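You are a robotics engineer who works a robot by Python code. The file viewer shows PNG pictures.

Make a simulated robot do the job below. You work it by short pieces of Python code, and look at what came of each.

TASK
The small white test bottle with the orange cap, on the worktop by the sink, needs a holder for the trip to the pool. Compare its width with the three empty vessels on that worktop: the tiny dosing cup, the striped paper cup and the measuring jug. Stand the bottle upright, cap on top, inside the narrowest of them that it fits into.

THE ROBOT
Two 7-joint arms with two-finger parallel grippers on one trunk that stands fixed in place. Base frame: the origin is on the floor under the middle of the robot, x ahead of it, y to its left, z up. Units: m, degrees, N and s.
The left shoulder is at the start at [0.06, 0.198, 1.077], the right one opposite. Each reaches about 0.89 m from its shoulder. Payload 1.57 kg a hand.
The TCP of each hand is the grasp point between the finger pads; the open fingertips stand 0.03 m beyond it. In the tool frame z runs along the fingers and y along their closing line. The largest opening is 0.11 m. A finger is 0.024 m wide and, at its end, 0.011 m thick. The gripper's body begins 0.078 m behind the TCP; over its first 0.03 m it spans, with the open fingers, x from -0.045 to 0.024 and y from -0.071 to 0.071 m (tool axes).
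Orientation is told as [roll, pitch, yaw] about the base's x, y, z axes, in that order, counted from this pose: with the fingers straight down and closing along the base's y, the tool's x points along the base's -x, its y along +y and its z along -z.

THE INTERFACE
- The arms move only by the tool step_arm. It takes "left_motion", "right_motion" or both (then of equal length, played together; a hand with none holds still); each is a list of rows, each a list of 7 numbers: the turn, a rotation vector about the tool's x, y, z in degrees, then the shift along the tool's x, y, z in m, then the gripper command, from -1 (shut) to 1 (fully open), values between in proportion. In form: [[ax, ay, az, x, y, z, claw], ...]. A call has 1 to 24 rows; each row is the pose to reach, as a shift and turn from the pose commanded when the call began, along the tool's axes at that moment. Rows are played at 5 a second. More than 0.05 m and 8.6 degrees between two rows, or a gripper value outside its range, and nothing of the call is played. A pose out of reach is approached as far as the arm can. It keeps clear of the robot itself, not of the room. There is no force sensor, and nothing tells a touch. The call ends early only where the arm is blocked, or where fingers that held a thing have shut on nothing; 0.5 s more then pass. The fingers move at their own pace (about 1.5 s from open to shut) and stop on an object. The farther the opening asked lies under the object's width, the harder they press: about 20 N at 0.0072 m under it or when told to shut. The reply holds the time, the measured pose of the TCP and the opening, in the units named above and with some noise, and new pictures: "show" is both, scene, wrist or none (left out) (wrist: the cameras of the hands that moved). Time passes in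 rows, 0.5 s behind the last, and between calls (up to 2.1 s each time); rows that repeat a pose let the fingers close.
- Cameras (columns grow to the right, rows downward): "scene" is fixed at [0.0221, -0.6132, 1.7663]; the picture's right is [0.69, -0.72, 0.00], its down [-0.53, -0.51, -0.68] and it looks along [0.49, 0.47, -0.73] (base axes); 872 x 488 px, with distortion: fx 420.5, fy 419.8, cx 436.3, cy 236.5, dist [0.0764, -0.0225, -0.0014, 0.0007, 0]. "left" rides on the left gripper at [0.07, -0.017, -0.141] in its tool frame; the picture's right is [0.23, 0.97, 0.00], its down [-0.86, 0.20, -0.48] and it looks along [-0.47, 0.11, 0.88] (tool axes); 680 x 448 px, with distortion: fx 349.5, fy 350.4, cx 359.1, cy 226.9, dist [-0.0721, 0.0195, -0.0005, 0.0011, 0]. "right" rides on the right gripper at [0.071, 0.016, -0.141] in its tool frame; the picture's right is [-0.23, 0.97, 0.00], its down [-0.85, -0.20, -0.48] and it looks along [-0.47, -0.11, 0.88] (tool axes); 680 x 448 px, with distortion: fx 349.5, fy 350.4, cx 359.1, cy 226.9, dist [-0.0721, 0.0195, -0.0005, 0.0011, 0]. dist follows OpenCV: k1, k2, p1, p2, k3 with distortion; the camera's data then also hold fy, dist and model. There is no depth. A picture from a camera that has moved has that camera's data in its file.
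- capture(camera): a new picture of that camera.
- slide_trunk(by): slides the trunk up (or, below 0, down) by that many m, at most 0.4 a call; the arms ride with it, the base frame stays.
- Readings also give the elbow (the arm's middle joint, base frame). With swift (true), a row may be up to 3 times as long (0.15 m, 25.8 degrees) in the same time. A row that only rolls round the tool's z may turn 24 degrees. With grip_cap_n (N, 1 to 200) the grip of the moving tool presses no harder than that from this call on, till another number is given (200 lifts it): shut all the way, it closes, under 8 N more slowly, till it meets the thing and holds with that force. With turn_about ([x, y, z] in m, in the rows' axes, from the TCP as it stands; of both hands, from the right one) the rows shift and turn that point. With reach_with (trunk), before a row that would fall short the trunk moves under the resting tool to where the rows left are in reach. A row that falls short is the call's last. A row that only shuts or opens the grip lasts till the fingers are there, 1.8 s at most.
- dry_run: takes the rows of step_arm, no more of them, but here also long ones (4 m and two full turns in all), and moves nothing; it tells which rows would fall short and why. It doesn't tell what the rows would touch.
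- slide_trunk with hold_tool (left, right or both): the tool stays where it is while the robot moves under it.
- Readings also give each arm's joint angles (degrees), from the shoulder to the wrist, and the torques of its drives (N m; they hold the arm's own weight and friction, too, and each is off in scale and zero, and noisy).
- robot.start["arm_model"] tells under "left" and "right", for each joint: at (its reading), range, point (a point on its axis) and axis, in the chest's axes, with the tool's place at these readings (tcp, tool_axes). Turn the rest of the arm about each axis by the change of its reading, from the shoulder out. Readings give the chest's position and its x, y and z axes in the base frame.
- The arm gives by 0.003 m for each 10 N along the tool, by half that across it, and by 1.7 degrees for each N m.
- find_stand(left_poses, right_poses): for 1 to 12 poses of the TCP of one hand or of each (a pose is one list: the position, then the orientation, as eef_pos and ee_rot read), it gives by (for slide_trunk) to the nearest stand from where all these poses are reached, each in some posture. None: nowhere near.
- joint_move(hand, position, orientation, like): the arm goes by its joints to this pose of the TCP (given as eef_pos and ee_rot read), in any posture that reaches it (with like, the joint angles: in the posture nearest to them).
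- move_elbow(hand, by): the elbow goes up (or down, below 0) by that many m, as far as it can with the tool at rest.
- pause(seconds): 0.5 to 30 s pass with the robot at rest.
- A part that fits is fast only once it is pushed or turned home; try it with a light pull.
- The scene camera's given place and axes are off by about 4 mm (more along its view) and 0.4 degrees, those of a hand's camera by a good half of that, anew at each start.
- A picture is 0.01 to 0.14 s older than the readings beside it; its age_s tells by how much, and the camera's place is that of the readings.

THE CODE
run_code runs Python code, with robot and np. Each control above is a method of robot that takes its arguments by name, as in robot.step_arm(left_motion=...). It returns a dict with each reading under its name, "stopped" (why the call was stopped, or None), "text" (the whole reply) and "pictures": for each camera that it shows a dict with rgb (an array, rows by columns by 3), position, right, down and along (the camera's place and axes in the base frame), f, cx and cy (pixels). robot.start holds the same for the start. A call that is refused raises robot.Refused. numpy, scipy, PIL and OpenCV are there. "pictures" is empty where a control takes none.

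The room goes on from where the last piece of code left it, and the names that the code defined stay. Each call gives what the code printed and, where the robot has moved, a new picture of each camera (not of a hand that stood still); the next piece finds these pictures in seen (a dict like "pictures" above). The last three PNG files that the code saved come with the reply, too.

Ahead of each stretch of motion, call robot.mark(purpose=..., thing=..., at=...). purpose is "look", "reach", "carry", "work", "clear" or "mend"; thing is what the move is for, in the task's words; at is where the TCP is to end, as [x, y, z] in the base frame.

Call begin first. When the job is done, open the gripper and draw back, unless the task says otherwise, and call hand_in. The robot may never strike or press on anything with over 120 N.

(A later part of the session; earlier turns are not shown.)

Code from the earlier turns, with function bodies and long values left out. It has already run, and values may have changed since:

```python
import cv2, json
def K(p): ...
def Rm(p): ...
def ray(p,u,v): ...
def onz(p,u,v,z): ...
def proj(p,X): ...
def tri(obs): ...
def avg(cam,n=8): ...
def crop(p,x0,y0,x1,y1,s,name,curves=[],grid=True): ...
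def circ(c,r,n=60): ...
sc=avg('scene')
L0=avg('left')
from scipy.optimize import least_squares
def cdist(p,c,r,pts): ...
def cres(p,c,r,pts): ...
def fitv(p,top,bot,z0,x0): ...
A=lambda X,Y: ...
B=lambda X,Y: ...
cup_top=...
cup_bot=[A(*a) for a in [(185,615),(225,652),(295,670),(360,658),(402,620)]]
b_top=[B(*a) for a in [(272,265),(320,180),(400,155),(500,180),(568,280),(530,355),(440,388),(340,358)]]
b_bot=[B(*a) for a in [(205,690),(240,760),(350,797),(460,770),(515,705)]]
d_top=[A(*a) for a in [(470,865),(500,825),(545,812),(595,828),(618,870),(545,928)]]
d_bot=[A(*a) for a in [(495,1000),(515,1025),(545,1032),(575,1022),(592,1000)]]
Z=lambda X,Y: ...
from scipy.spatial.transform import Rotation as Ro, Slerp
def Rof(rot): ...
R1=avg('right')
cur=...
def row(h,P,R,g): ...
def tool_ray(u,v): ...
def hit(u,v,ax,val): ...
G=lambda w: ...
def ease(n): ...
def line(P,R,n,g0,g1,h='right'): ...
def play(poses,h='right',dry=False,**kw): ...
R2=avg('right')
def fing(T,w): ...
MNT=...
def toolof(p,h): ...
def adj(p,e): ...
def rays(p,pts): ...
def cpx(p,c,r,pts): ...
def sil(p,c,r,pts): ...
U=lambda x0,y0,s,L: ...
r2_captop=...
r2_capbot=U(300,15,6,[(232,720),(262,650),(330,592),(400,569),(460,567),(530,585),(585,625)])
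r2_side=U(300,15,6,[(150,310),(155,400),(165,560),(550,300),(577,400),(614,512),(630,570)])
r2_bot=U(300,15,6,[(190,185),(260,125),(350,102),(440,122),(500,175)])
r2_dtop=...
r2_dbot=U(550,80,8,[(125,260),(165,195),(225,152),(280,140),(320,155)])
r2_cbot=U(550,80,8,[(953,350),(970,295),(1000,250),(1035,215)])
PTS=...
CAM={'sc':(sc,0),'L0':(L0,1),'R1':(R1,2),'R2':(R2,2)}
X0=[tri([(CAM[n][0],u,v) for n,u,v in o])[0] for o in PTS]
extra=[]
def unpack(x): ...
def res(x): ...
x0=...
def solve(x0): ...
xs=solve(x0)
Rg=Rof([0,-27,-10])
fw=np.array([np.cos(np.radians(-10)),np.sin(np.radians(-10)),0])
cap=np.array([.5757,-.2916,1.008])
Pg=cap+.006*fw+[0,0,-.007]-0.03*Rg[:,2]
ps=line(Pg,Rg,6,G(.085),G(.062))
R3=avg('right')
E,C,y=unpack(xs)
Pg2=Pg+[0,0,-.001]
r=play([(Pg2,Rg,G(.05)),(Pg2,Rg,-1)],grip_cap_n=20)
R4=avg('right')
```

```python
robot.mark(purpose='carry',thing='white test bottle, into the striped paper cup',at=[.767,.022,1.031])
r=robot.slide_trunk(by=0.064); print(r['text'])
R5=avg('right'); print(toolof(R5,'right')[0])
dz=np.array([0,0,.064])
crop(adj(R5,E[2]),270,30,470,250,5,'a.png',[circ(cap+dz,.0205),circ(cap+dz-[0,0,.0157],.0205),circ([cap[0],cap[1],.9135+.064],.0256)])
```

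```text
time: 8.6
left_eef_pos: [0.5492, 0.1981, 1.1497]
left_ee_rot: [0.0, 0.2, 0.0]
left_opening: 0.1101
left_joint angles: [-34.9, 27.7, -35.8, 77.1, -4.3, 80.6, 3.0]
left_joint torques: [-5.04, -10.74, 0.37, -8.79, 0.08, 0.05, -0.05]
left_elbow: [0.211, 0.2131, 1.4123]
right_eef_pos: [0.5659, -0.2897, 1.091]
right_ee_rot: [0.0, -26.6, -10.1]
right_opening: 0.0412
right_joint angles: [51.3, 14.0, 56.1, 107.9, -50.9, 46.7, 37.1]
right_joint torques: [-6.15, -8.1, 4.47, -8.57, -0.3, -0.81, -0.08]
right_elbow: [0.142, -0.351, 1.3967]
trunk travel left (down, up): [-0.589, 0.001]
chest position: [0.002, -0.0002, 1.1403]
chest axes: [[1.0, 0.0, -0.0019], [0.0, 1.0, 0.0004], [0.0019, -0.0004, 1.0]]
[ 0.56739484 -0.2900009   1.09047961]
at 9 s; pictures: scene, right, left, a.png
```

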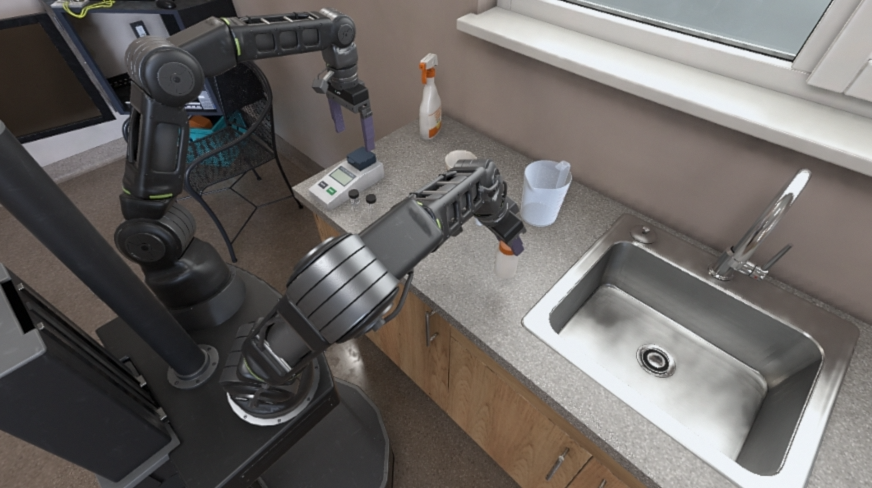

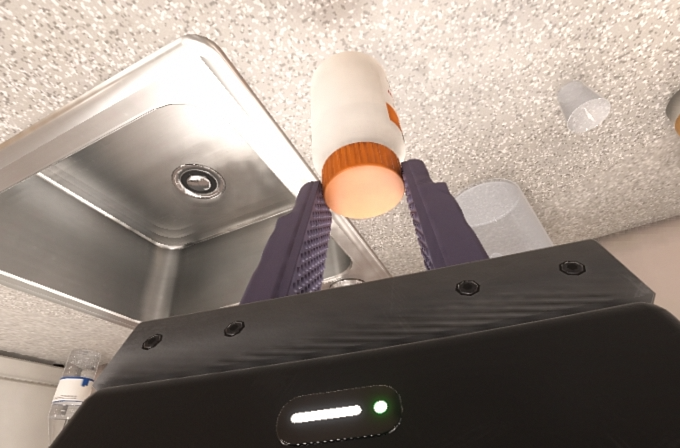

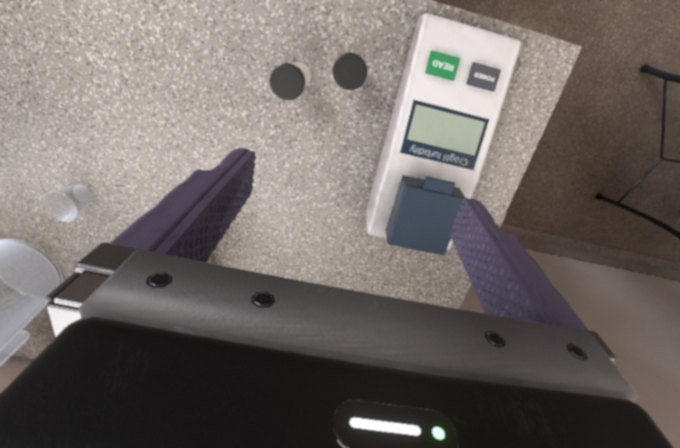

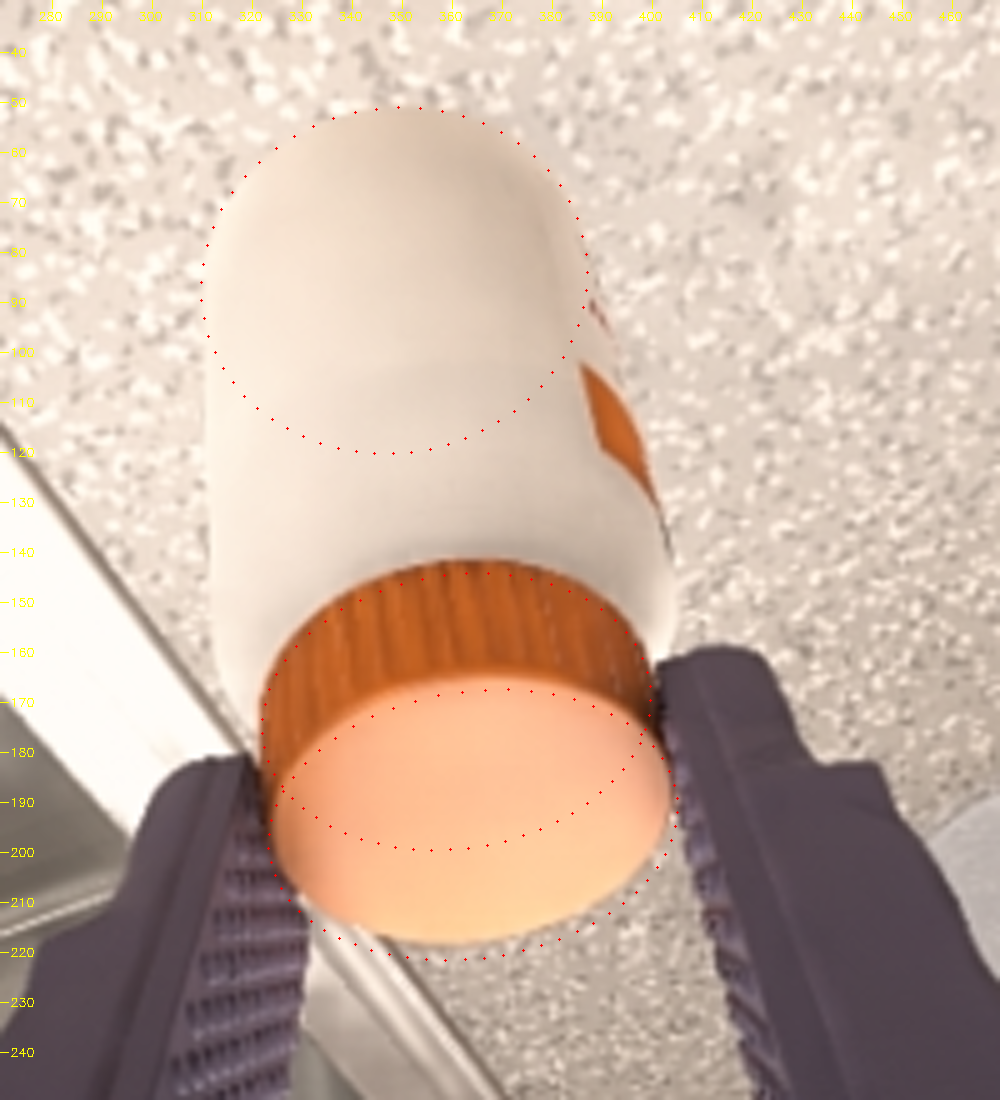

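```python
cur['right']=(cur['right'][0]+[0,0,.064],cur['right'][1])
bt=Rg.T@(np.array([.5757,-.2914,.9115])-np.array([.5675,-.2899,1.028])); print(bt)
def pose(B,th,yaw,g=-1):
    R=Rof([0,-th,yaw]); return (np.array(B)-R@bt,R,g)
sh=np.array([.0613,-.198,1.141])
wd=lambda p:round(np.linalg.norm(p[0]-.243*p[1][:,2]-sh),3)
for B,th in [([.7745,.024,1.042],32),([.7745,.024,1.042],33),([.7745,.024,.98],30),([.7745,.024,.915],27)]: print(B,th,wd(pose(B,th,17)))
B0=cur['right'][0]+Rg@bt; B1=np.array([.700,-.093,1.042])
ps=[]
for s in ease(12):
    B=B0+(B1-B0)*s; B[2]=B0[2]+(B1[2]-B0[2])*(1-(1-s)**2)
    ps.append(pose(B,27+3*s,-10+20*s))
t=play(ps+[pose([.7745,.024,1.042],33,17),pose([.7745,.024,.915],27,17)],dry=True);print(t)
if 'every row' in t:
    r=play(ps)
    R6=avg('right'); sc6=avg('scene'); print(toolof(R6,'right')[0])
    crop(adj(R6,E[2]),380,0,640,220,5,'a.png',[circ([.7745,.024,1.0245],.0457),circ([.7745,.024,.9115],.0286)])
```

```text
[ 0.04546256 -0.0000533   0.10758668]
[0.7745, 0.024, 1.042] 32 0.64
[0.7745, 0.024, 1.042] 33 0.633
[0.7745, 0.024, 0.98] 30 0.633
[0.7745, 0.024, 0.915] 27 0.637
every row is in reach
time: 11.5
left_eef_pos: [0.5483, 0.198, 1.1486]
left_ee_rot: [-0.1, 0.1, 0.0]
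left_opening: 0.1101
left_joint angles: [-35.0, 27.5, -35.9, 77.3, -4.3, 80.5, 3.0]
left_joint torques: [-5.09, -10.54, 0.19, -8.73, 0.1, -0.03, -0.05]
left_elbow: [0.2111, 0.213, 1.4096]
right_eef_pos: [0.6838, -0.0948, 1.1591]
right_ee_rot: [0.1, -30.0, 9.5]
right_opening: 0.0412
right_joint angles: [14.5, 41.6, 52.8, 73.8, -63.3, 65.7, 30.9]
right_joint torques: [-9.68, -11.43, 5.55, -6.44, -0.42, -1.0, 0.05]
right_elbow: [0.2788, -0.2992, 1.3351]
right joints allow a turn about the tool's z of: [150.0, -200.0]
trunk travel left (down, up): [-0.589, 0.001]
chest position: [0.0023, 0.0003, 1.1407]
chest axes: [[1.0, 0.0, -0.0022], [0.0, 1.0, 0.0], [0.0022, 0.0, 1.0]]
cmd [ 0.6858 -0.0955  1.1579]
[ 0.68405039 -0.09434466  1.15962452]
at 11 s; pictures: scene, right, a.png
```

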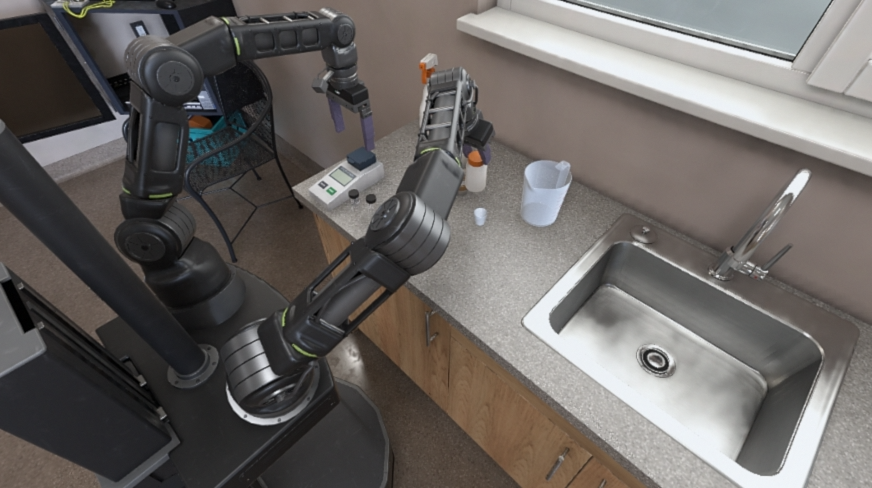

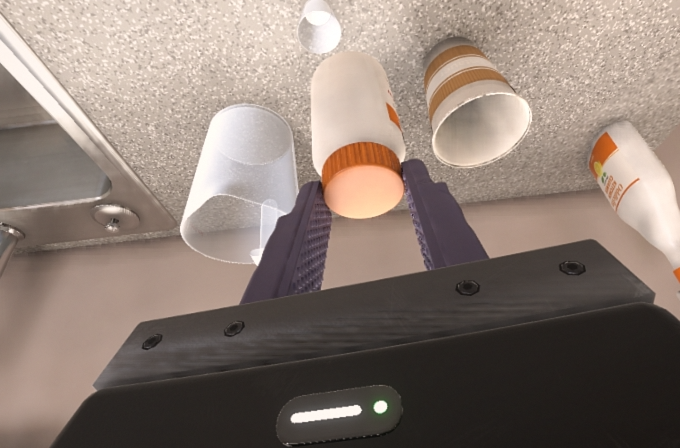

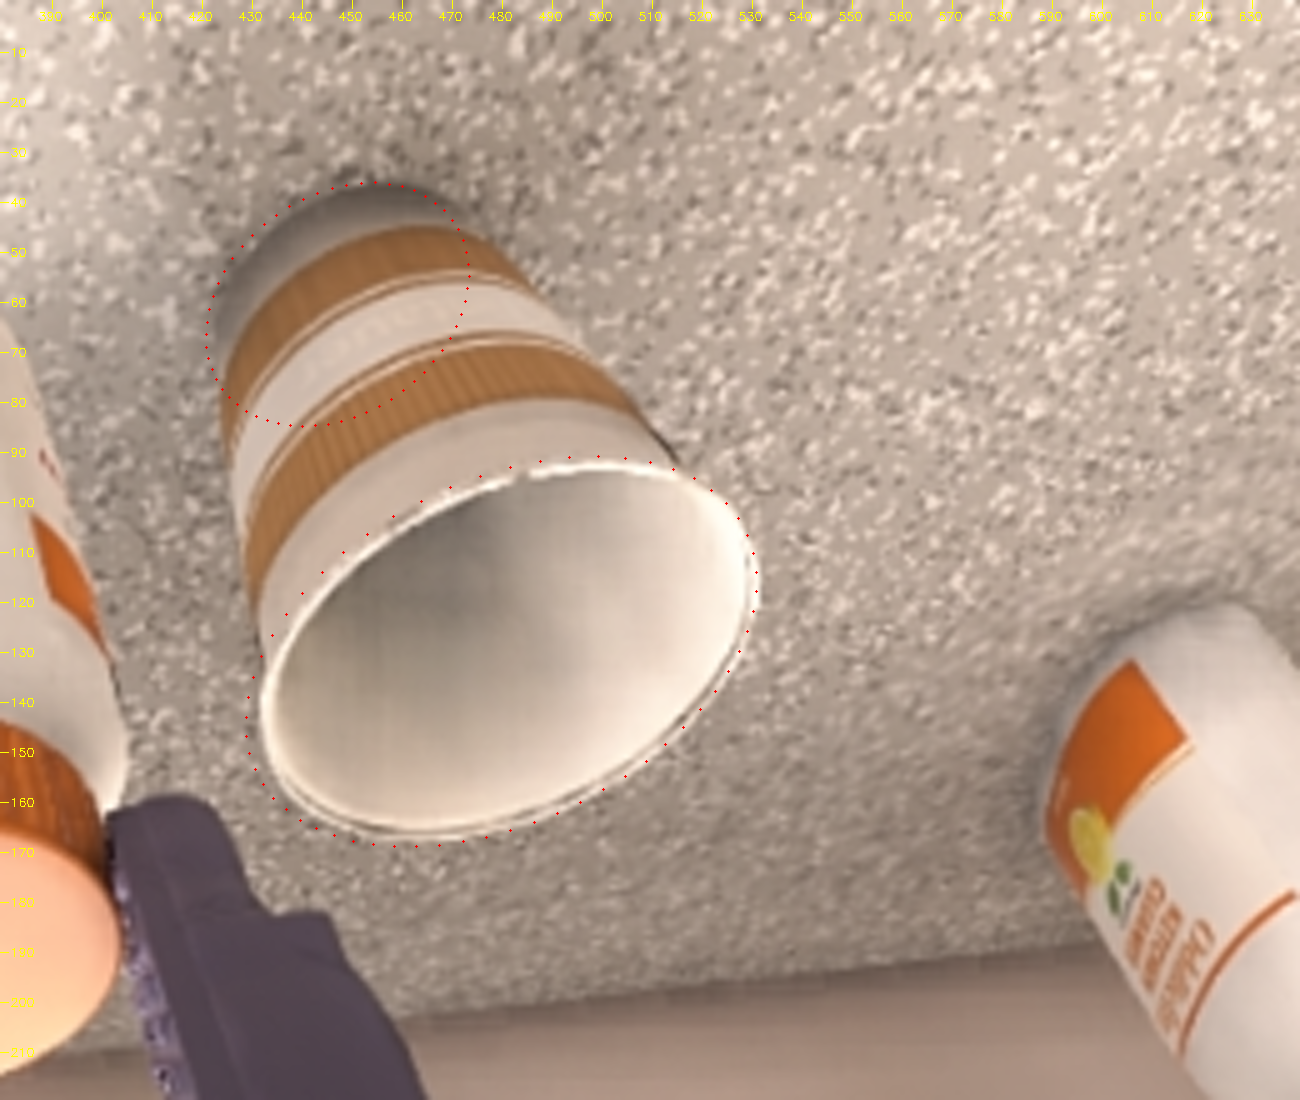

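```python
CAM['R6']=(R6,2)
r6_top=U(380,0,5,[(259,710),(278,648),(330,578),(400,522),(480,483),(590,460),(670,469),(730,506),(760,580),(745,650),(690,724),(600,789),(500,831),(420,842),(340,830),(280,785)])
r6_in=U(380,0,5,[(742,585),(730,650),(680,715),(590,780),(500,817),(420,829),(345,818),(295,785),(345,577),(410,528),(480,494),(590,472)])
r6_bot=U(380,0,5,[(212,320),(228,272),(270,222),(320,193),(375,182),(420,190),(450,212)])
extra[:]=[lambda C,y:[cpx(C['R6'],np.array([y[7],y[8],y[0]+y[9]]),y[10],r6_top)/.6,cpx(C['R6'],np.array([y[7],y[8],y[0]]),y[11],r6_bot)/.8]]
xs=solve(xs); E,C,y=unpack(xs)
print('inner',least_squares(lambda k:cpx(C['R6'],np.array([y[7],y[8],y[0]+y[9]]),k[0],r6_in),[.042]).x)
crop(sc6,445,120,505,205,12,'a.png')
```

```text
[[-5.98 -1.01 13.47  0.12  0.23  0.05]
 [ 0.72 -2.47  0.38  0.04 -0.14  0.19]
 [-2.72  1.35  1.02 -0.17 -0.19  0.06]]
z0 [911.] [1.1]
bottle [ 575.6 -291.6   97.    20.5   25.5   15.7] [1.1 0.4 1.1 0.2 0.3 0.4]
cup [775.1  26.  112.7  45.   29.2] [1.4 0.7 1.1 0.3 0.8]
dose [ 710.9 -109.3   37.2   19.1   12.1] [1.2 0.6 0.7 0.2 0.5]
rms 0.48426684552955673 1.683178271304951 2 213
inner [0.04214891]
at 11 s; pictures: a.png
```

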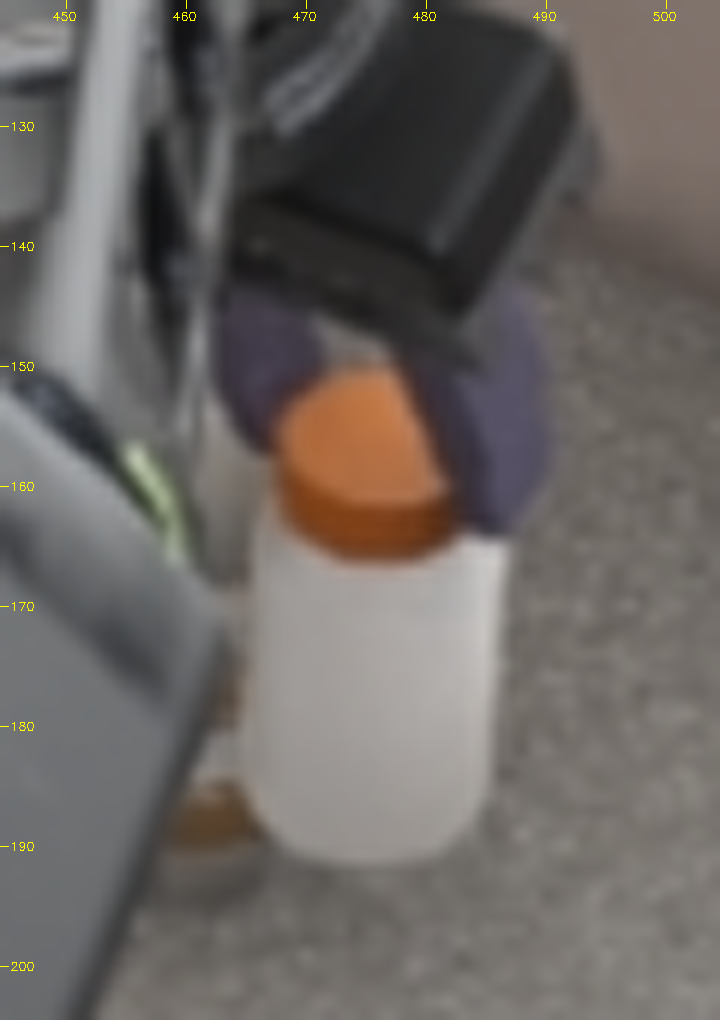

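```python
Cc=np.array([.7751,.026]); fw2=np.array([np.cos(np.radians(17)),np.sin(np.radians(17))])
ps=[]
B2=np.r_[Cc,1.042]
for s in [.08,.25,.47,.68,.85,.96]:
    ps.append(pose(B1+(B2-B1)*s,30+3*s,10+7*s))
for z,th in [(1.039,33),(1.029,32.6),(1.014,31.8),(.997,30.8),(.98,29.9),(.965,29.1),(.955,28.6),(.95,28.4)]:
    ps.append(pose(np.r_[Cc,z],th,17))
print([wd(p) for p in ps])
t=play(ps,dry=True);print(t)
def state(name):
    p=avg('right'); P,R=toolof(p,'right'); print('bottom by cam',(P+R@bt).round(4),'by reading',(np.array(r['right_eef_pos'])+Rof(r['right_ee_rot'])@bt).round(4))
    crop(adj(p,E[2]),230,0,490,270,4,name,[circ(np.r_[Cc,1.0237],.045),circ(np.r_[Cc,.911],.0292)]); return p
if 'every row' in t:
    r=play(ps); R7=state('a.png')
```

```text
[np.float64(0.565), np.float64(0.577), np.float64(0.593), np.float64(0.609), np.float64(0.622), np.float64(0.631), np.float64(0.634), np.float64(0.633), np.float64(0.633), np.float64(0.634), np.float64(0.635), np.float64(0.636), np.float64(0.637), np.float64(0.637)]
every row is in reach
time: 14.8
left_eef_pos: [0.5484, 0.1984, 1.1485]
left_ee_rot: [-0.1, 0.1, 0.0]
left_opening: 0.1101
left_joint angles: [-35.0, 27.4, -35.9, 77.2, -4.4, 80.7, 3.0]
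left_joint torques: [-5.29, -10.59, 0.17, -8.63, 0.07, 0.0, -0.03]
left_elbow: [0.2105, 0.211, 1.4109]
right_eef_pos: [0.764, 0.0225, 1.0665]
right_ee_rot: [-0.2, -28.7, 17.0]
right_opening: 0.0412
right_joint angles: [-7.5, 70.2, 45.7, 36.1, -68.0, 66.8, 17.4]
right_joint torques: [-11.82, -15.03, 3.95, -5.37, -0.26, -0.83, -0.09]
right_elbow: [0.3517, -0.1653, 1.2356]
right joints allow a turn about the tool's z of: [160.0, -190.0]
trunk travel left (down, up): [-0.589, 0.001]
chest position: [0.0029, -0.0002, 1.1396]
chest axes: [[1.0, 0.0, -0.0025], [0.0, 1.0, -0.0004], [0.0025, 0.0004, 1.0]]
cmd [0.7644 0.0228 1.0663]
bottom by cam [0.7764 0.0265 0.951 ] by reading [0.7754 0.0255 0.9503]
at 15 s; pictures: scene, right, a.png
```

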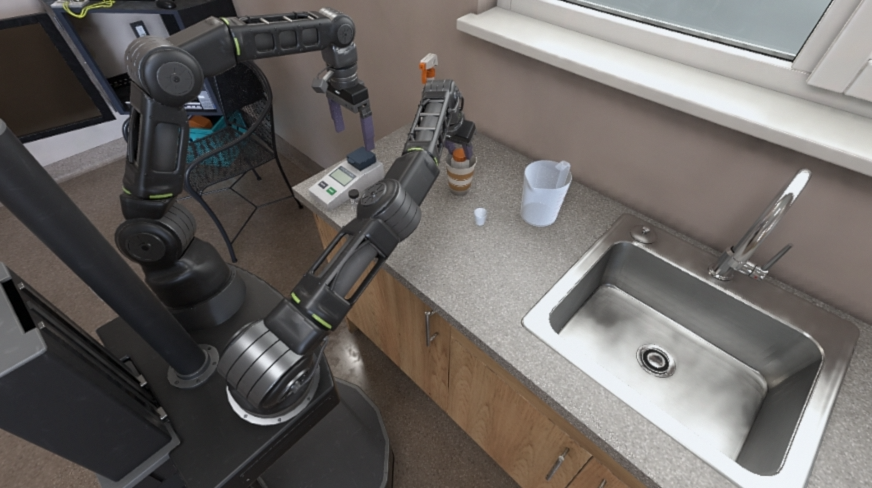

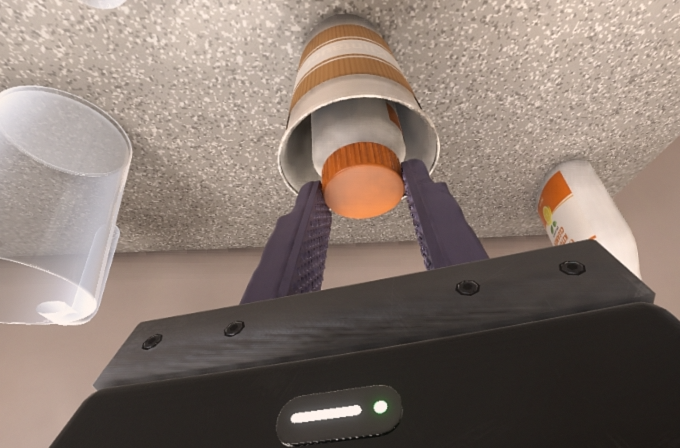

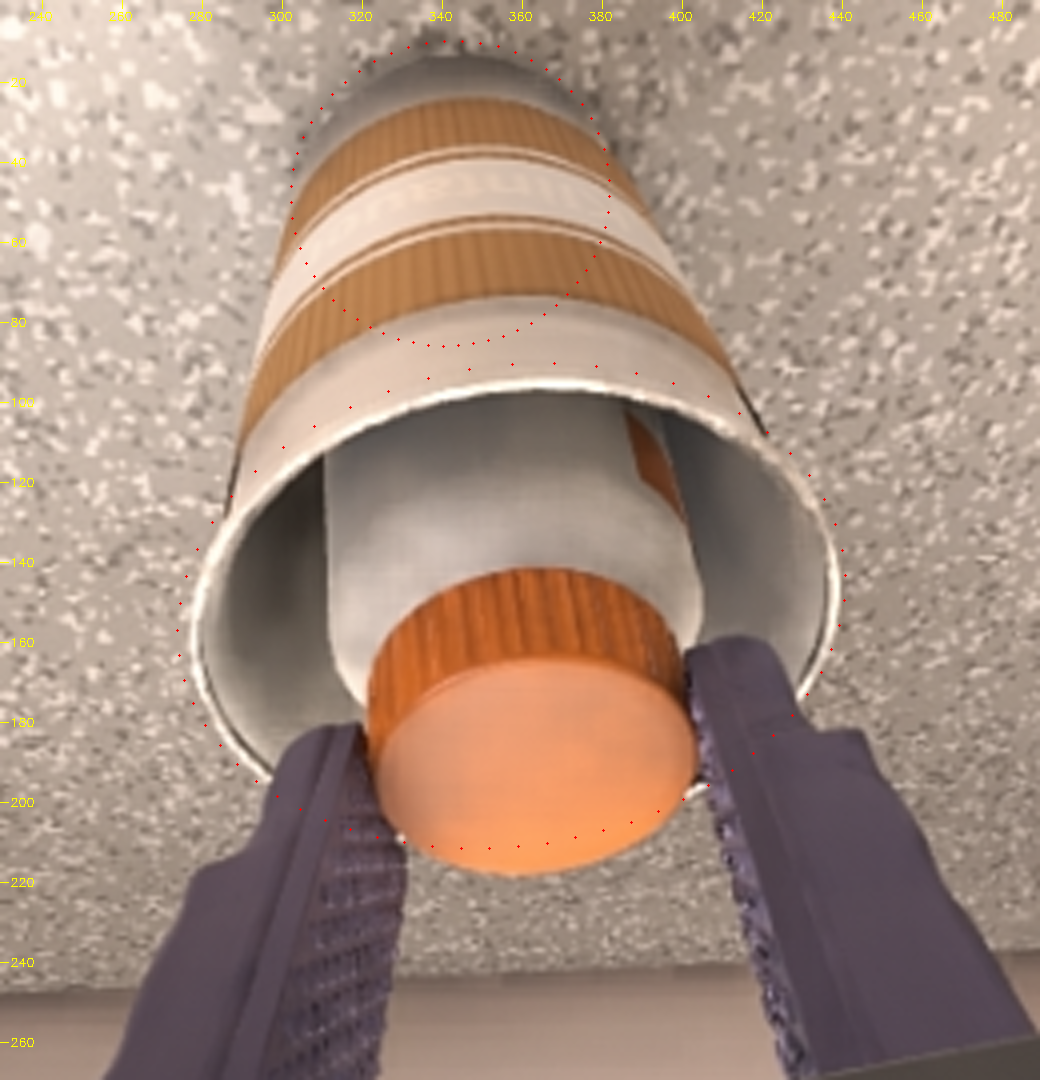

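```python
r7_top=U(230,0,4,[(265,782),(222,735),(194,670),(192,620),(212,545),(255,485),(320,435),(400,398),(480,383),(550,380),(640,390),(720,416),(790,468),(832,540),(840,595),(828,655),(803,700),(695,795)])
r7_bot=U(230,0,4,[(300,170),(325,120),(370,80),(450,54),(520,68),(570,105),(598,150)])
p7=adj(R7,E[2])
f=lambda k:np.r_[cpx(p7,np.array([k[0],k[1],k[2]]),k[3],r7_top),cpx(p7,np.array([k[0],k[1],k[5]]),k[4],r7_bot),(k[3]-.045)/.0004,(k[5]-.911)/.001,(k[2]-k[5]-.1127)/.001]
s=least_squares(f,[.775,.026,1.0237,.045,.029,.911],x_scale=1e-3);print(s.x.round(4),np.abs(s.fun).max())
CAM['R7']=(R7,2)
extra.append(lambda C,y:[cpx(C['R7'],np.array([y[7],y[8],y[0]+y[9]]),y[10],r7_top)/1.,cpx(C['R7'],np.array([y[7],y[8],y[0]]),y[11],r7_bot)/1.])
xs2=solve(xs)
sc7=avg('scene'); crop(sc7,435,130,495,220,12,'a.png')
```

```text
[0.7773 0.0266 1.0224 0.0446 0.0288 0.9103] 1.0241951218714975
[[-6.96 -1.07 12.58  0.12  0.14  0.05]
 [ 0.56 -2.83  0.85  0.19 -0.19  0.34]
 [-1.82  0.56  0.28  0.07  0.07 -0.05]]
z0 [909.8] [1.]
bottle [ 576.5 -291.7   97.4   20.6   25.7   15.8] [1.  0.4 1.  0.2 0.3 0.4]
cup [778.   26.8 111.9  45.2  29.6] [1.  0.4 0.8 0.2 0.5]
dose [ 713.  -109.4   37.8   19.2   11.9] [1.1 0.6 0.6 0.2 0.4]
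rms 0.5812590327789764 1.9998393242559902 118 238
at 15 s; pictures: a.png
```

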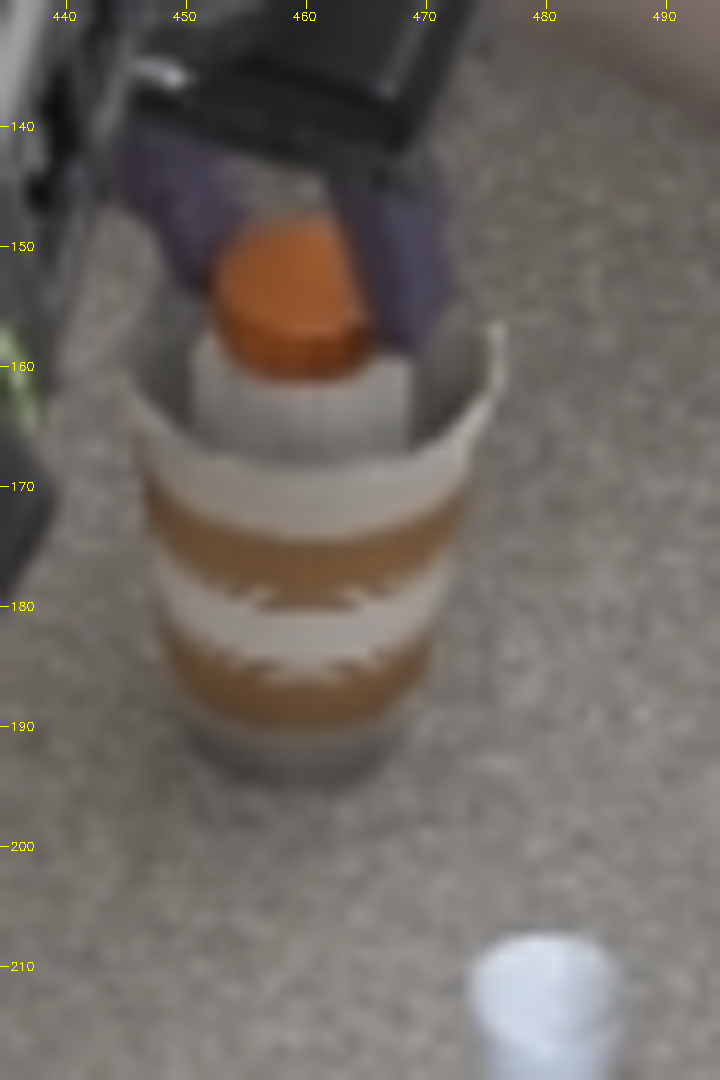

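```python
Cc=np.array([.7768,.0264])
ps=[pose(np.r_[Cc,z],th,17) for z,th in [(.945,28.2),(.937,27.8),(.929,27.4),(.923,27.1),(.9195,27),(.9175,27)]]
t=play(ps,dry=True);print(t,[wd(p) for p in ps])
def state(name):
    p=avg('right'); P,R=toolof(p,'right'); print('bottom by cam',(P+R@bt).round(4),'by reading',(np.array(r['right_eef_pos'])+Rof(r['right_ee_rot'])@bt).round(4))
    crop(adj(p,E[2]),230,0,490,270,4,name,[circ([.7773,.0266,1.0224],.0446),circ([.7773,.0266,.9103],.0288)]); return p
if 'every row' in t:
    r=play(ps); R8=state('a.png'); sc8=avg('scene'); crop(sc8,435,130,495,220,12,'b.png')
```

```text
every row is in reach [np.float64(0.639), np.float64(0.639), np.float64(0.64), np.float64(0.641), np.float64(0.641), np.float64(0.641)]
time: 16.5
left_eef_pos: [0.5485, 0.1985, 1.1485]
left_ee_rot: [-0.1, 0.2, 0.0]
left_opening: 0.1101
left_joint angles: [-35.0, 27.4, -35.9, 77.2, -4.4, 80.7, 3.0]
left_joint torques: [-5.29, -10.62, 0.18, -8.67, 0.1, -0.05, -0.05]
left_elbow: [0.2105, 0.211, 1.4109]
right_eef_pos: [0.7668, 0.0256, 1.0333]
right_ee_rot: [-0.2, -27.2, 16.9]
right_opening: 0.0412
right_joint angles: [-8.2, 74.1, 44.5, 32.7, -67.5, 66.0, 16.0]
right_joint torques: [-11.69, -14.89, 3.56, -5.6, -0.25, -0.83, -0.08]
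right_elbow: [0.3561, -0.1565, 1.2203]
right joints allow a turn about the tool's z of: [160.0, -180.0]
trunk travel left (down, up): [-0.589, 0.001]
chest position: [0.0029, -0.0002, 1.1396]
chest axes: [[1.0, 0.0, -0.0025], [0.0, 1.0, -0.0004], [0.0025, 0.0004, 1.0]]
cmd [0.7688 0.024  1.034 ]
bottom by cam [0.7769 0.0291 0.9162] by reading [0.7753 0.0277 0.9168]
at 16 s; pictures: scene, right, a.png, b.png
```

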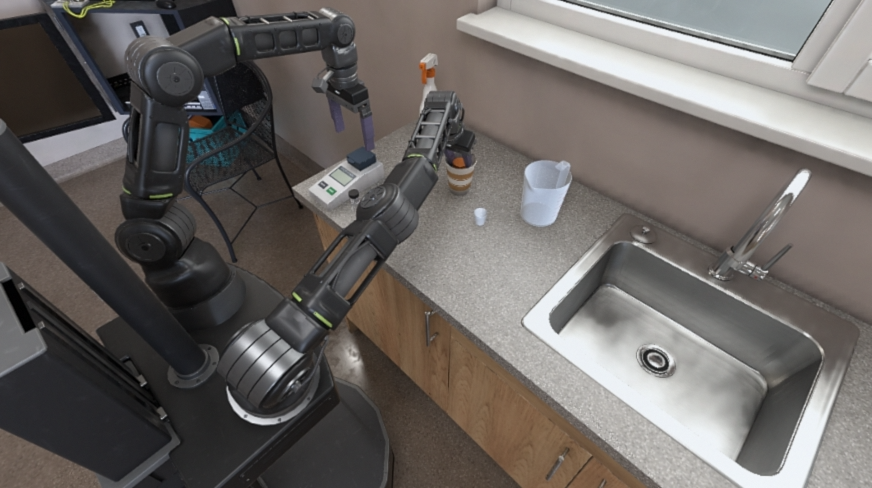

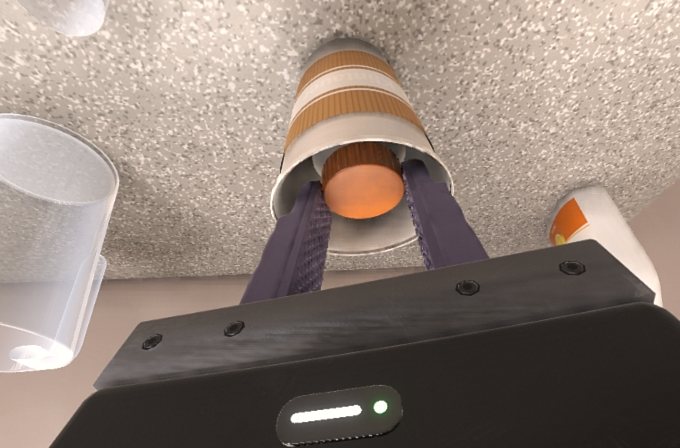

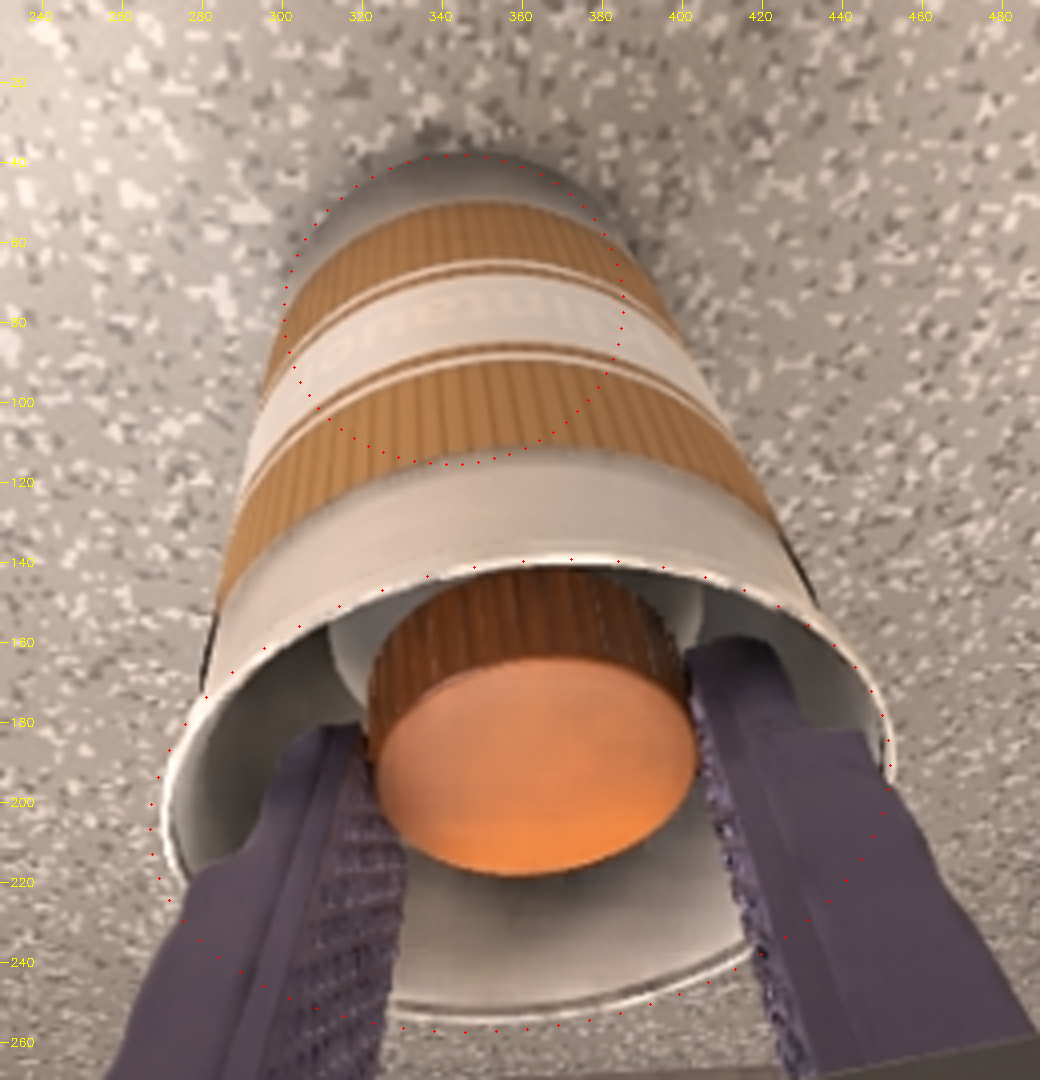

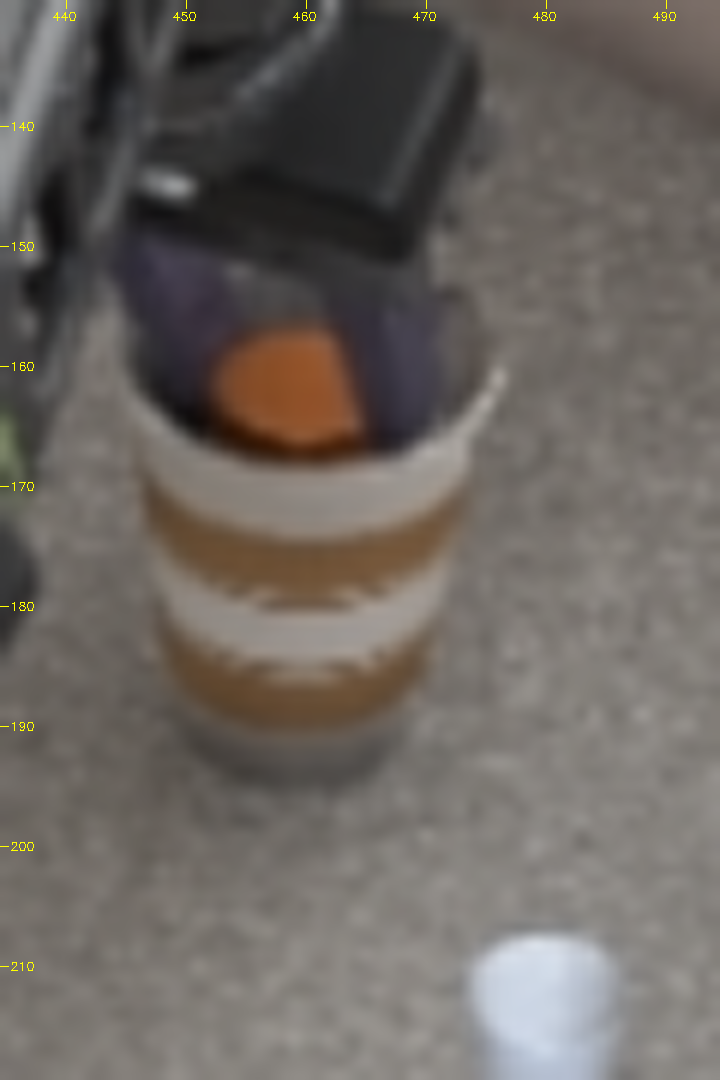

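```python
Cc=np.array([.7772,.0256])
r=play([pose(np.r_[Cc,z],27,17) for z in (.915,.913)]); R9=state('a.png')
```

```text
time: 17.2
left_eef_pos: [0.5481, 0.1984, 1.1486]
left_ee_rot: [-0.1, 0.1, 0.0]
left_opening: 0.1101
left_joint angles: [-35.0, 27.5, -35.9, 77.2, -4.3, 80.7, 3.0]
left_joint torques: [-4.79, -10.44, 0.19, -9.07, 0.1, -0.01, -0.08]
left_elbow: [0.2105, 0.211, 1.4109]
right_eef_pos: [0.7671, 0.0248, 1.032]
right_ee_rot: [-0.1, -27.2, 16.9]
right_opening: 0.0412
right_joint angles: [-8.1, 74.3, 44.4, 32.4, -67.4, 65.8, 15.8]
right_joint torques: [-10.85, -12.1, 2.43, -4.03, -0.11, -0.26, -0.03]
right_elbow: [0.3595, -0.1572, 1.2165]
right joints allow a turn about the tool's z of: [160.0, -180.0]
trunk travel left (down, up): [-0.589, 0.001]
chest position: [0.0017, -0.0003, 1.1413]
chest axes: [[1.0, 0.0, -0.002], [0.0, 1.0, -0.0004], [0.002, 0.0004, 1.0]]
cmd [0.7692 0.0232 1.0295]
bottom by cam [0.7771 0.0278 0.9148] by reading [0.7755 0.0271 0.9155]
at 17 s; pictures: scene, a.png
```

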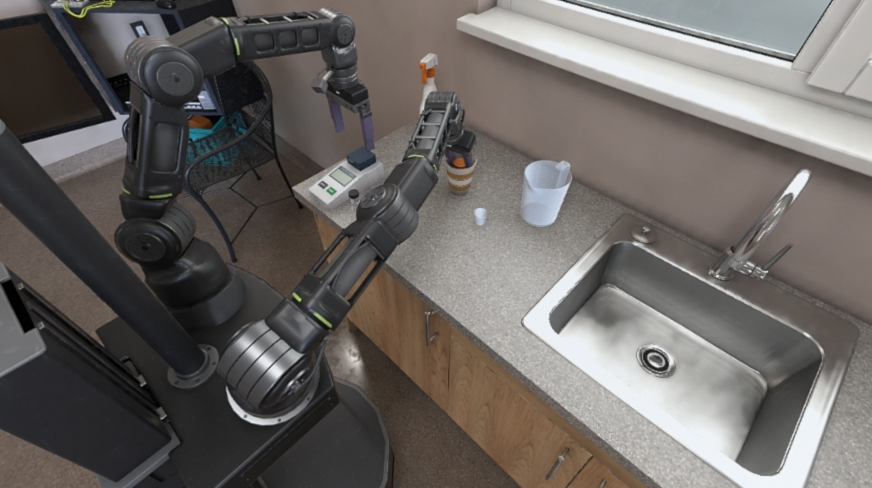

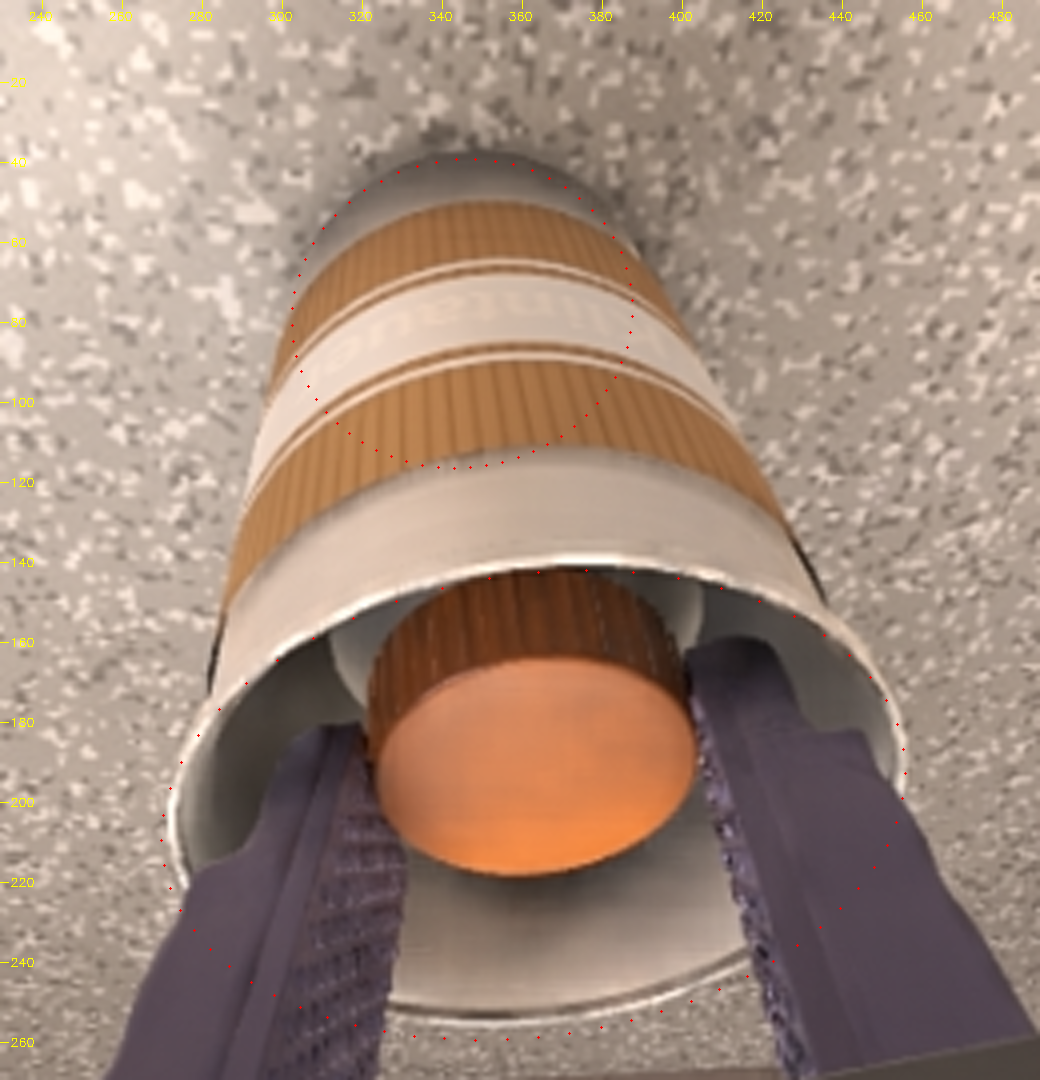

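```python
P0,Rr=cur['right']; P1=P0+[0,0,.002]
Pend=P1-0.13*Rr[:,2]-np.r_[fw2,0]*0.03
robot.mark(purpose='clear',thing='white test bottle in the striped paper cup',at=[float(x) for x in Pend])
r=play([(P1,Rr,G(.048))])
if r['right_opening']>0.045:
    ps=[]
    for d,bk,w in [(.006,0,.048),(.017,0,.048),(.032,0,.048),(.05,.001,.048),(.072,.006,.065),(.094,.014,.085),(.112,.022,.105),(.124,.028,.11),(.13,.03,.11)]:
        ps.append((P1-d*Rr[:,2]-np.r_[fw2,0]*bk,Rr,G(w)))
    r=play(ps)
R10=state('a.png'); sc10=avg('scene'); crop(sc10,420,120,600,240,6,'b.png')
```

```text
time: 18.0
left_eef_pos: [0.5485, 0.1985, 1.1485]
left_ee_rot: [-0.1, 0.2, 0.0]
left_opening: 0.1101
left_joint angles: [-35.0, 27.5, -35.9, 77.2, -4.4, 80.7, 3.0]
left_joint torques: [-5.63, -11.2, 0.18, -8.47, 0.06, -0.09, -0.02]
left_elbow: [0.2105, 0.211, 1.4109]
right_eef_pos: [0.7687, 0.0249, 1.031]
right_ee_rot: [0.0, -27.1, 16.9]
right_opening: 0.0483
right_joint angles: [-8.4, 74.7, 44.4, 31.5, -67.2, 66.2, 15.3]
right_joint torques: [-11.91, -14.19, 3.26, -5.17, -0.23, -0.75, -0.06]
right_elbow: [0.3583, -0.1514, 1.2192]
right joints allow a turn about the tool's z of: [160.0, -180.0]
trunk travel left (down, up): [-0.589, 0.001]
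chest position: [0.0031, 0.0002, 1.1409]
chest axes: [[1.0, 0.0, -0.0025], [0.0, 1.0, -0.0005], [0.0025, 0.0005, 1.0]]
cmd [0.7692 0.0232 1.0315]
time: 20.3
left_eef_pos: [0.5485, 0.1982, 1.1487]
left_ee_rot: [-0.1, 0.2, 0.0]
left_opening: 0.1101
left_joint angles: [-35.0, 27.6, -35.8, 77.1, -4.3, 80.7, 3.0]
left_joint torques: [-5.14, -11.01, 0.13, -8.36, 0.08, -0.12, -0.04]
left_elbow: [0.2108, 0.2128, 1.4113]
right_eef_pos: [0.682, -0.0026, 1.1466]
right_ee_rot: [-0.1, -27.1, 16.9]
right_opening: 0.1097
right_joint angles: [1.6, 50.0, 49.8, 64.0, -63.6, 70.0, 28.1]
right_joint torques: [-9.33, -11.59, 5.31, -6.48, -0.46, -0.73, -0.06]
right_elbow: [0.3117, -0.2428, 1.3173]
right joints allow a turn about the tool's z of: [150.0, -200.0]
trunk travel left (down, up): [-0.589, 0.001]
chest position: [0.0027, 0.0, 1.1414]
chest axes: [[1.0, 0.0, -0.0022], [0.0, 1.0, -0.0002], [0.0022, 0.0002, 1.0]]
cmd [ 0.6841 -0.0028  1.1473]
bottom by cam [0.6913 0.0011 1.0304] by reading [ 0.6902 -0.0003  1.0301]
at 20 s; pictures: scene, right, a.png, b.png
```

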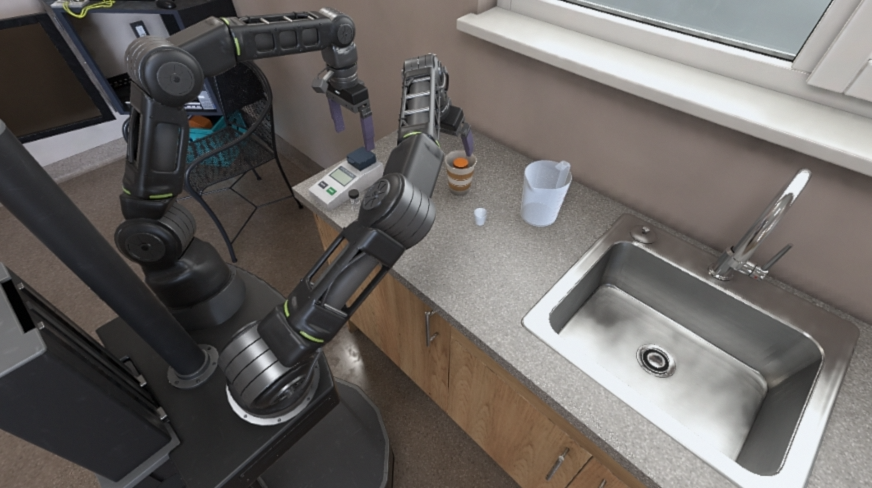

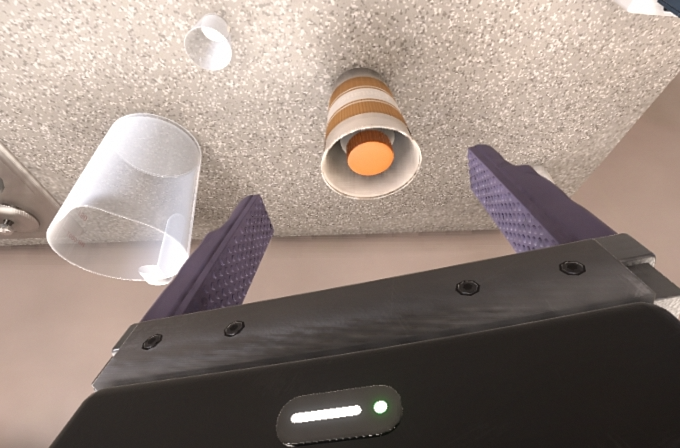

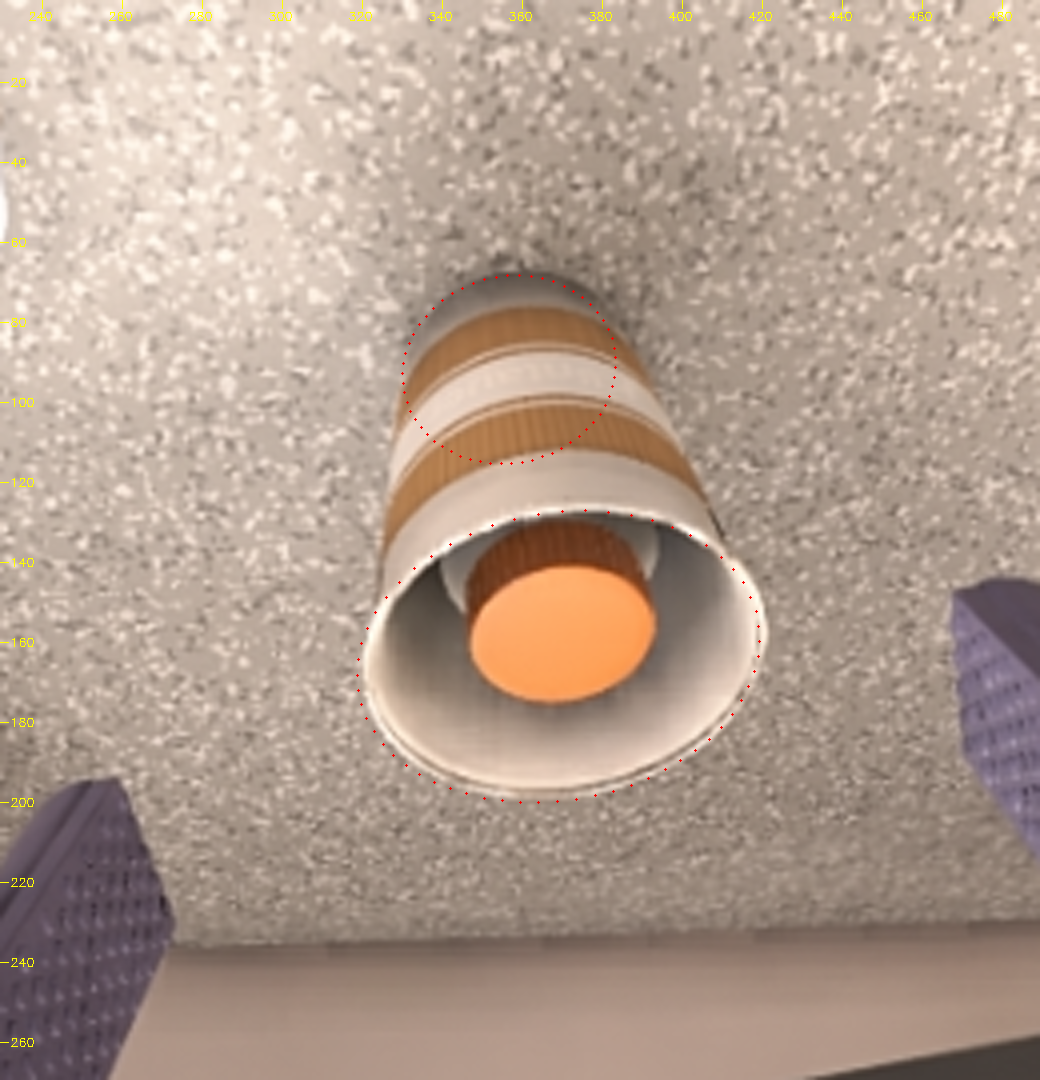

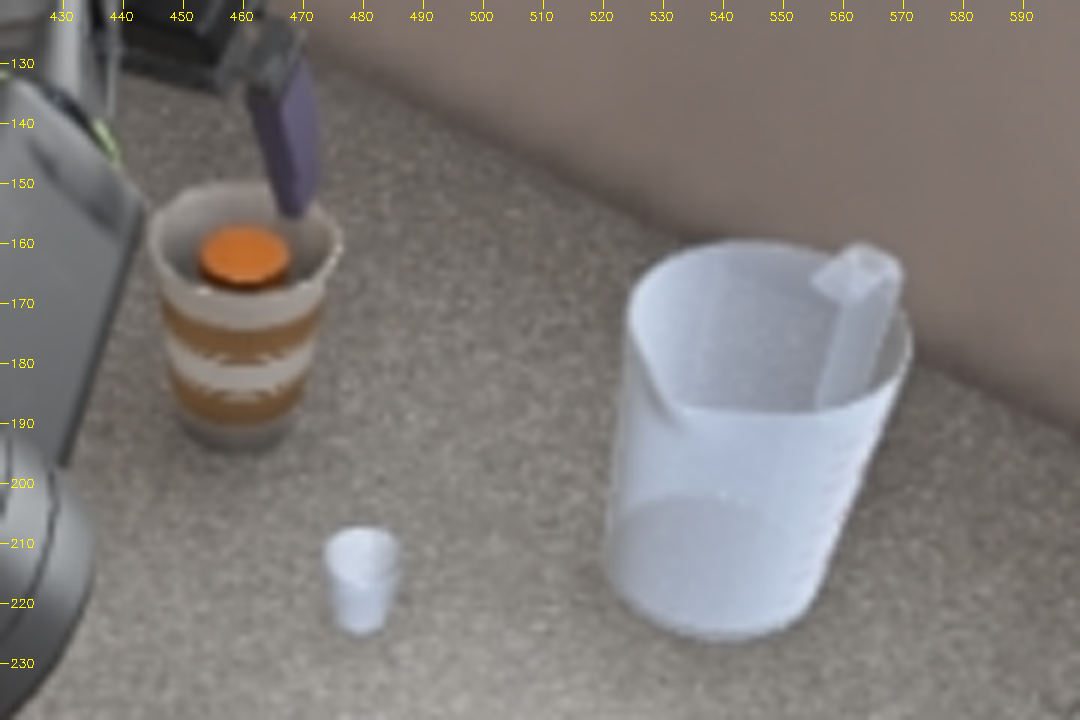

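Request:
hand_in()

```text
Handed in.
```

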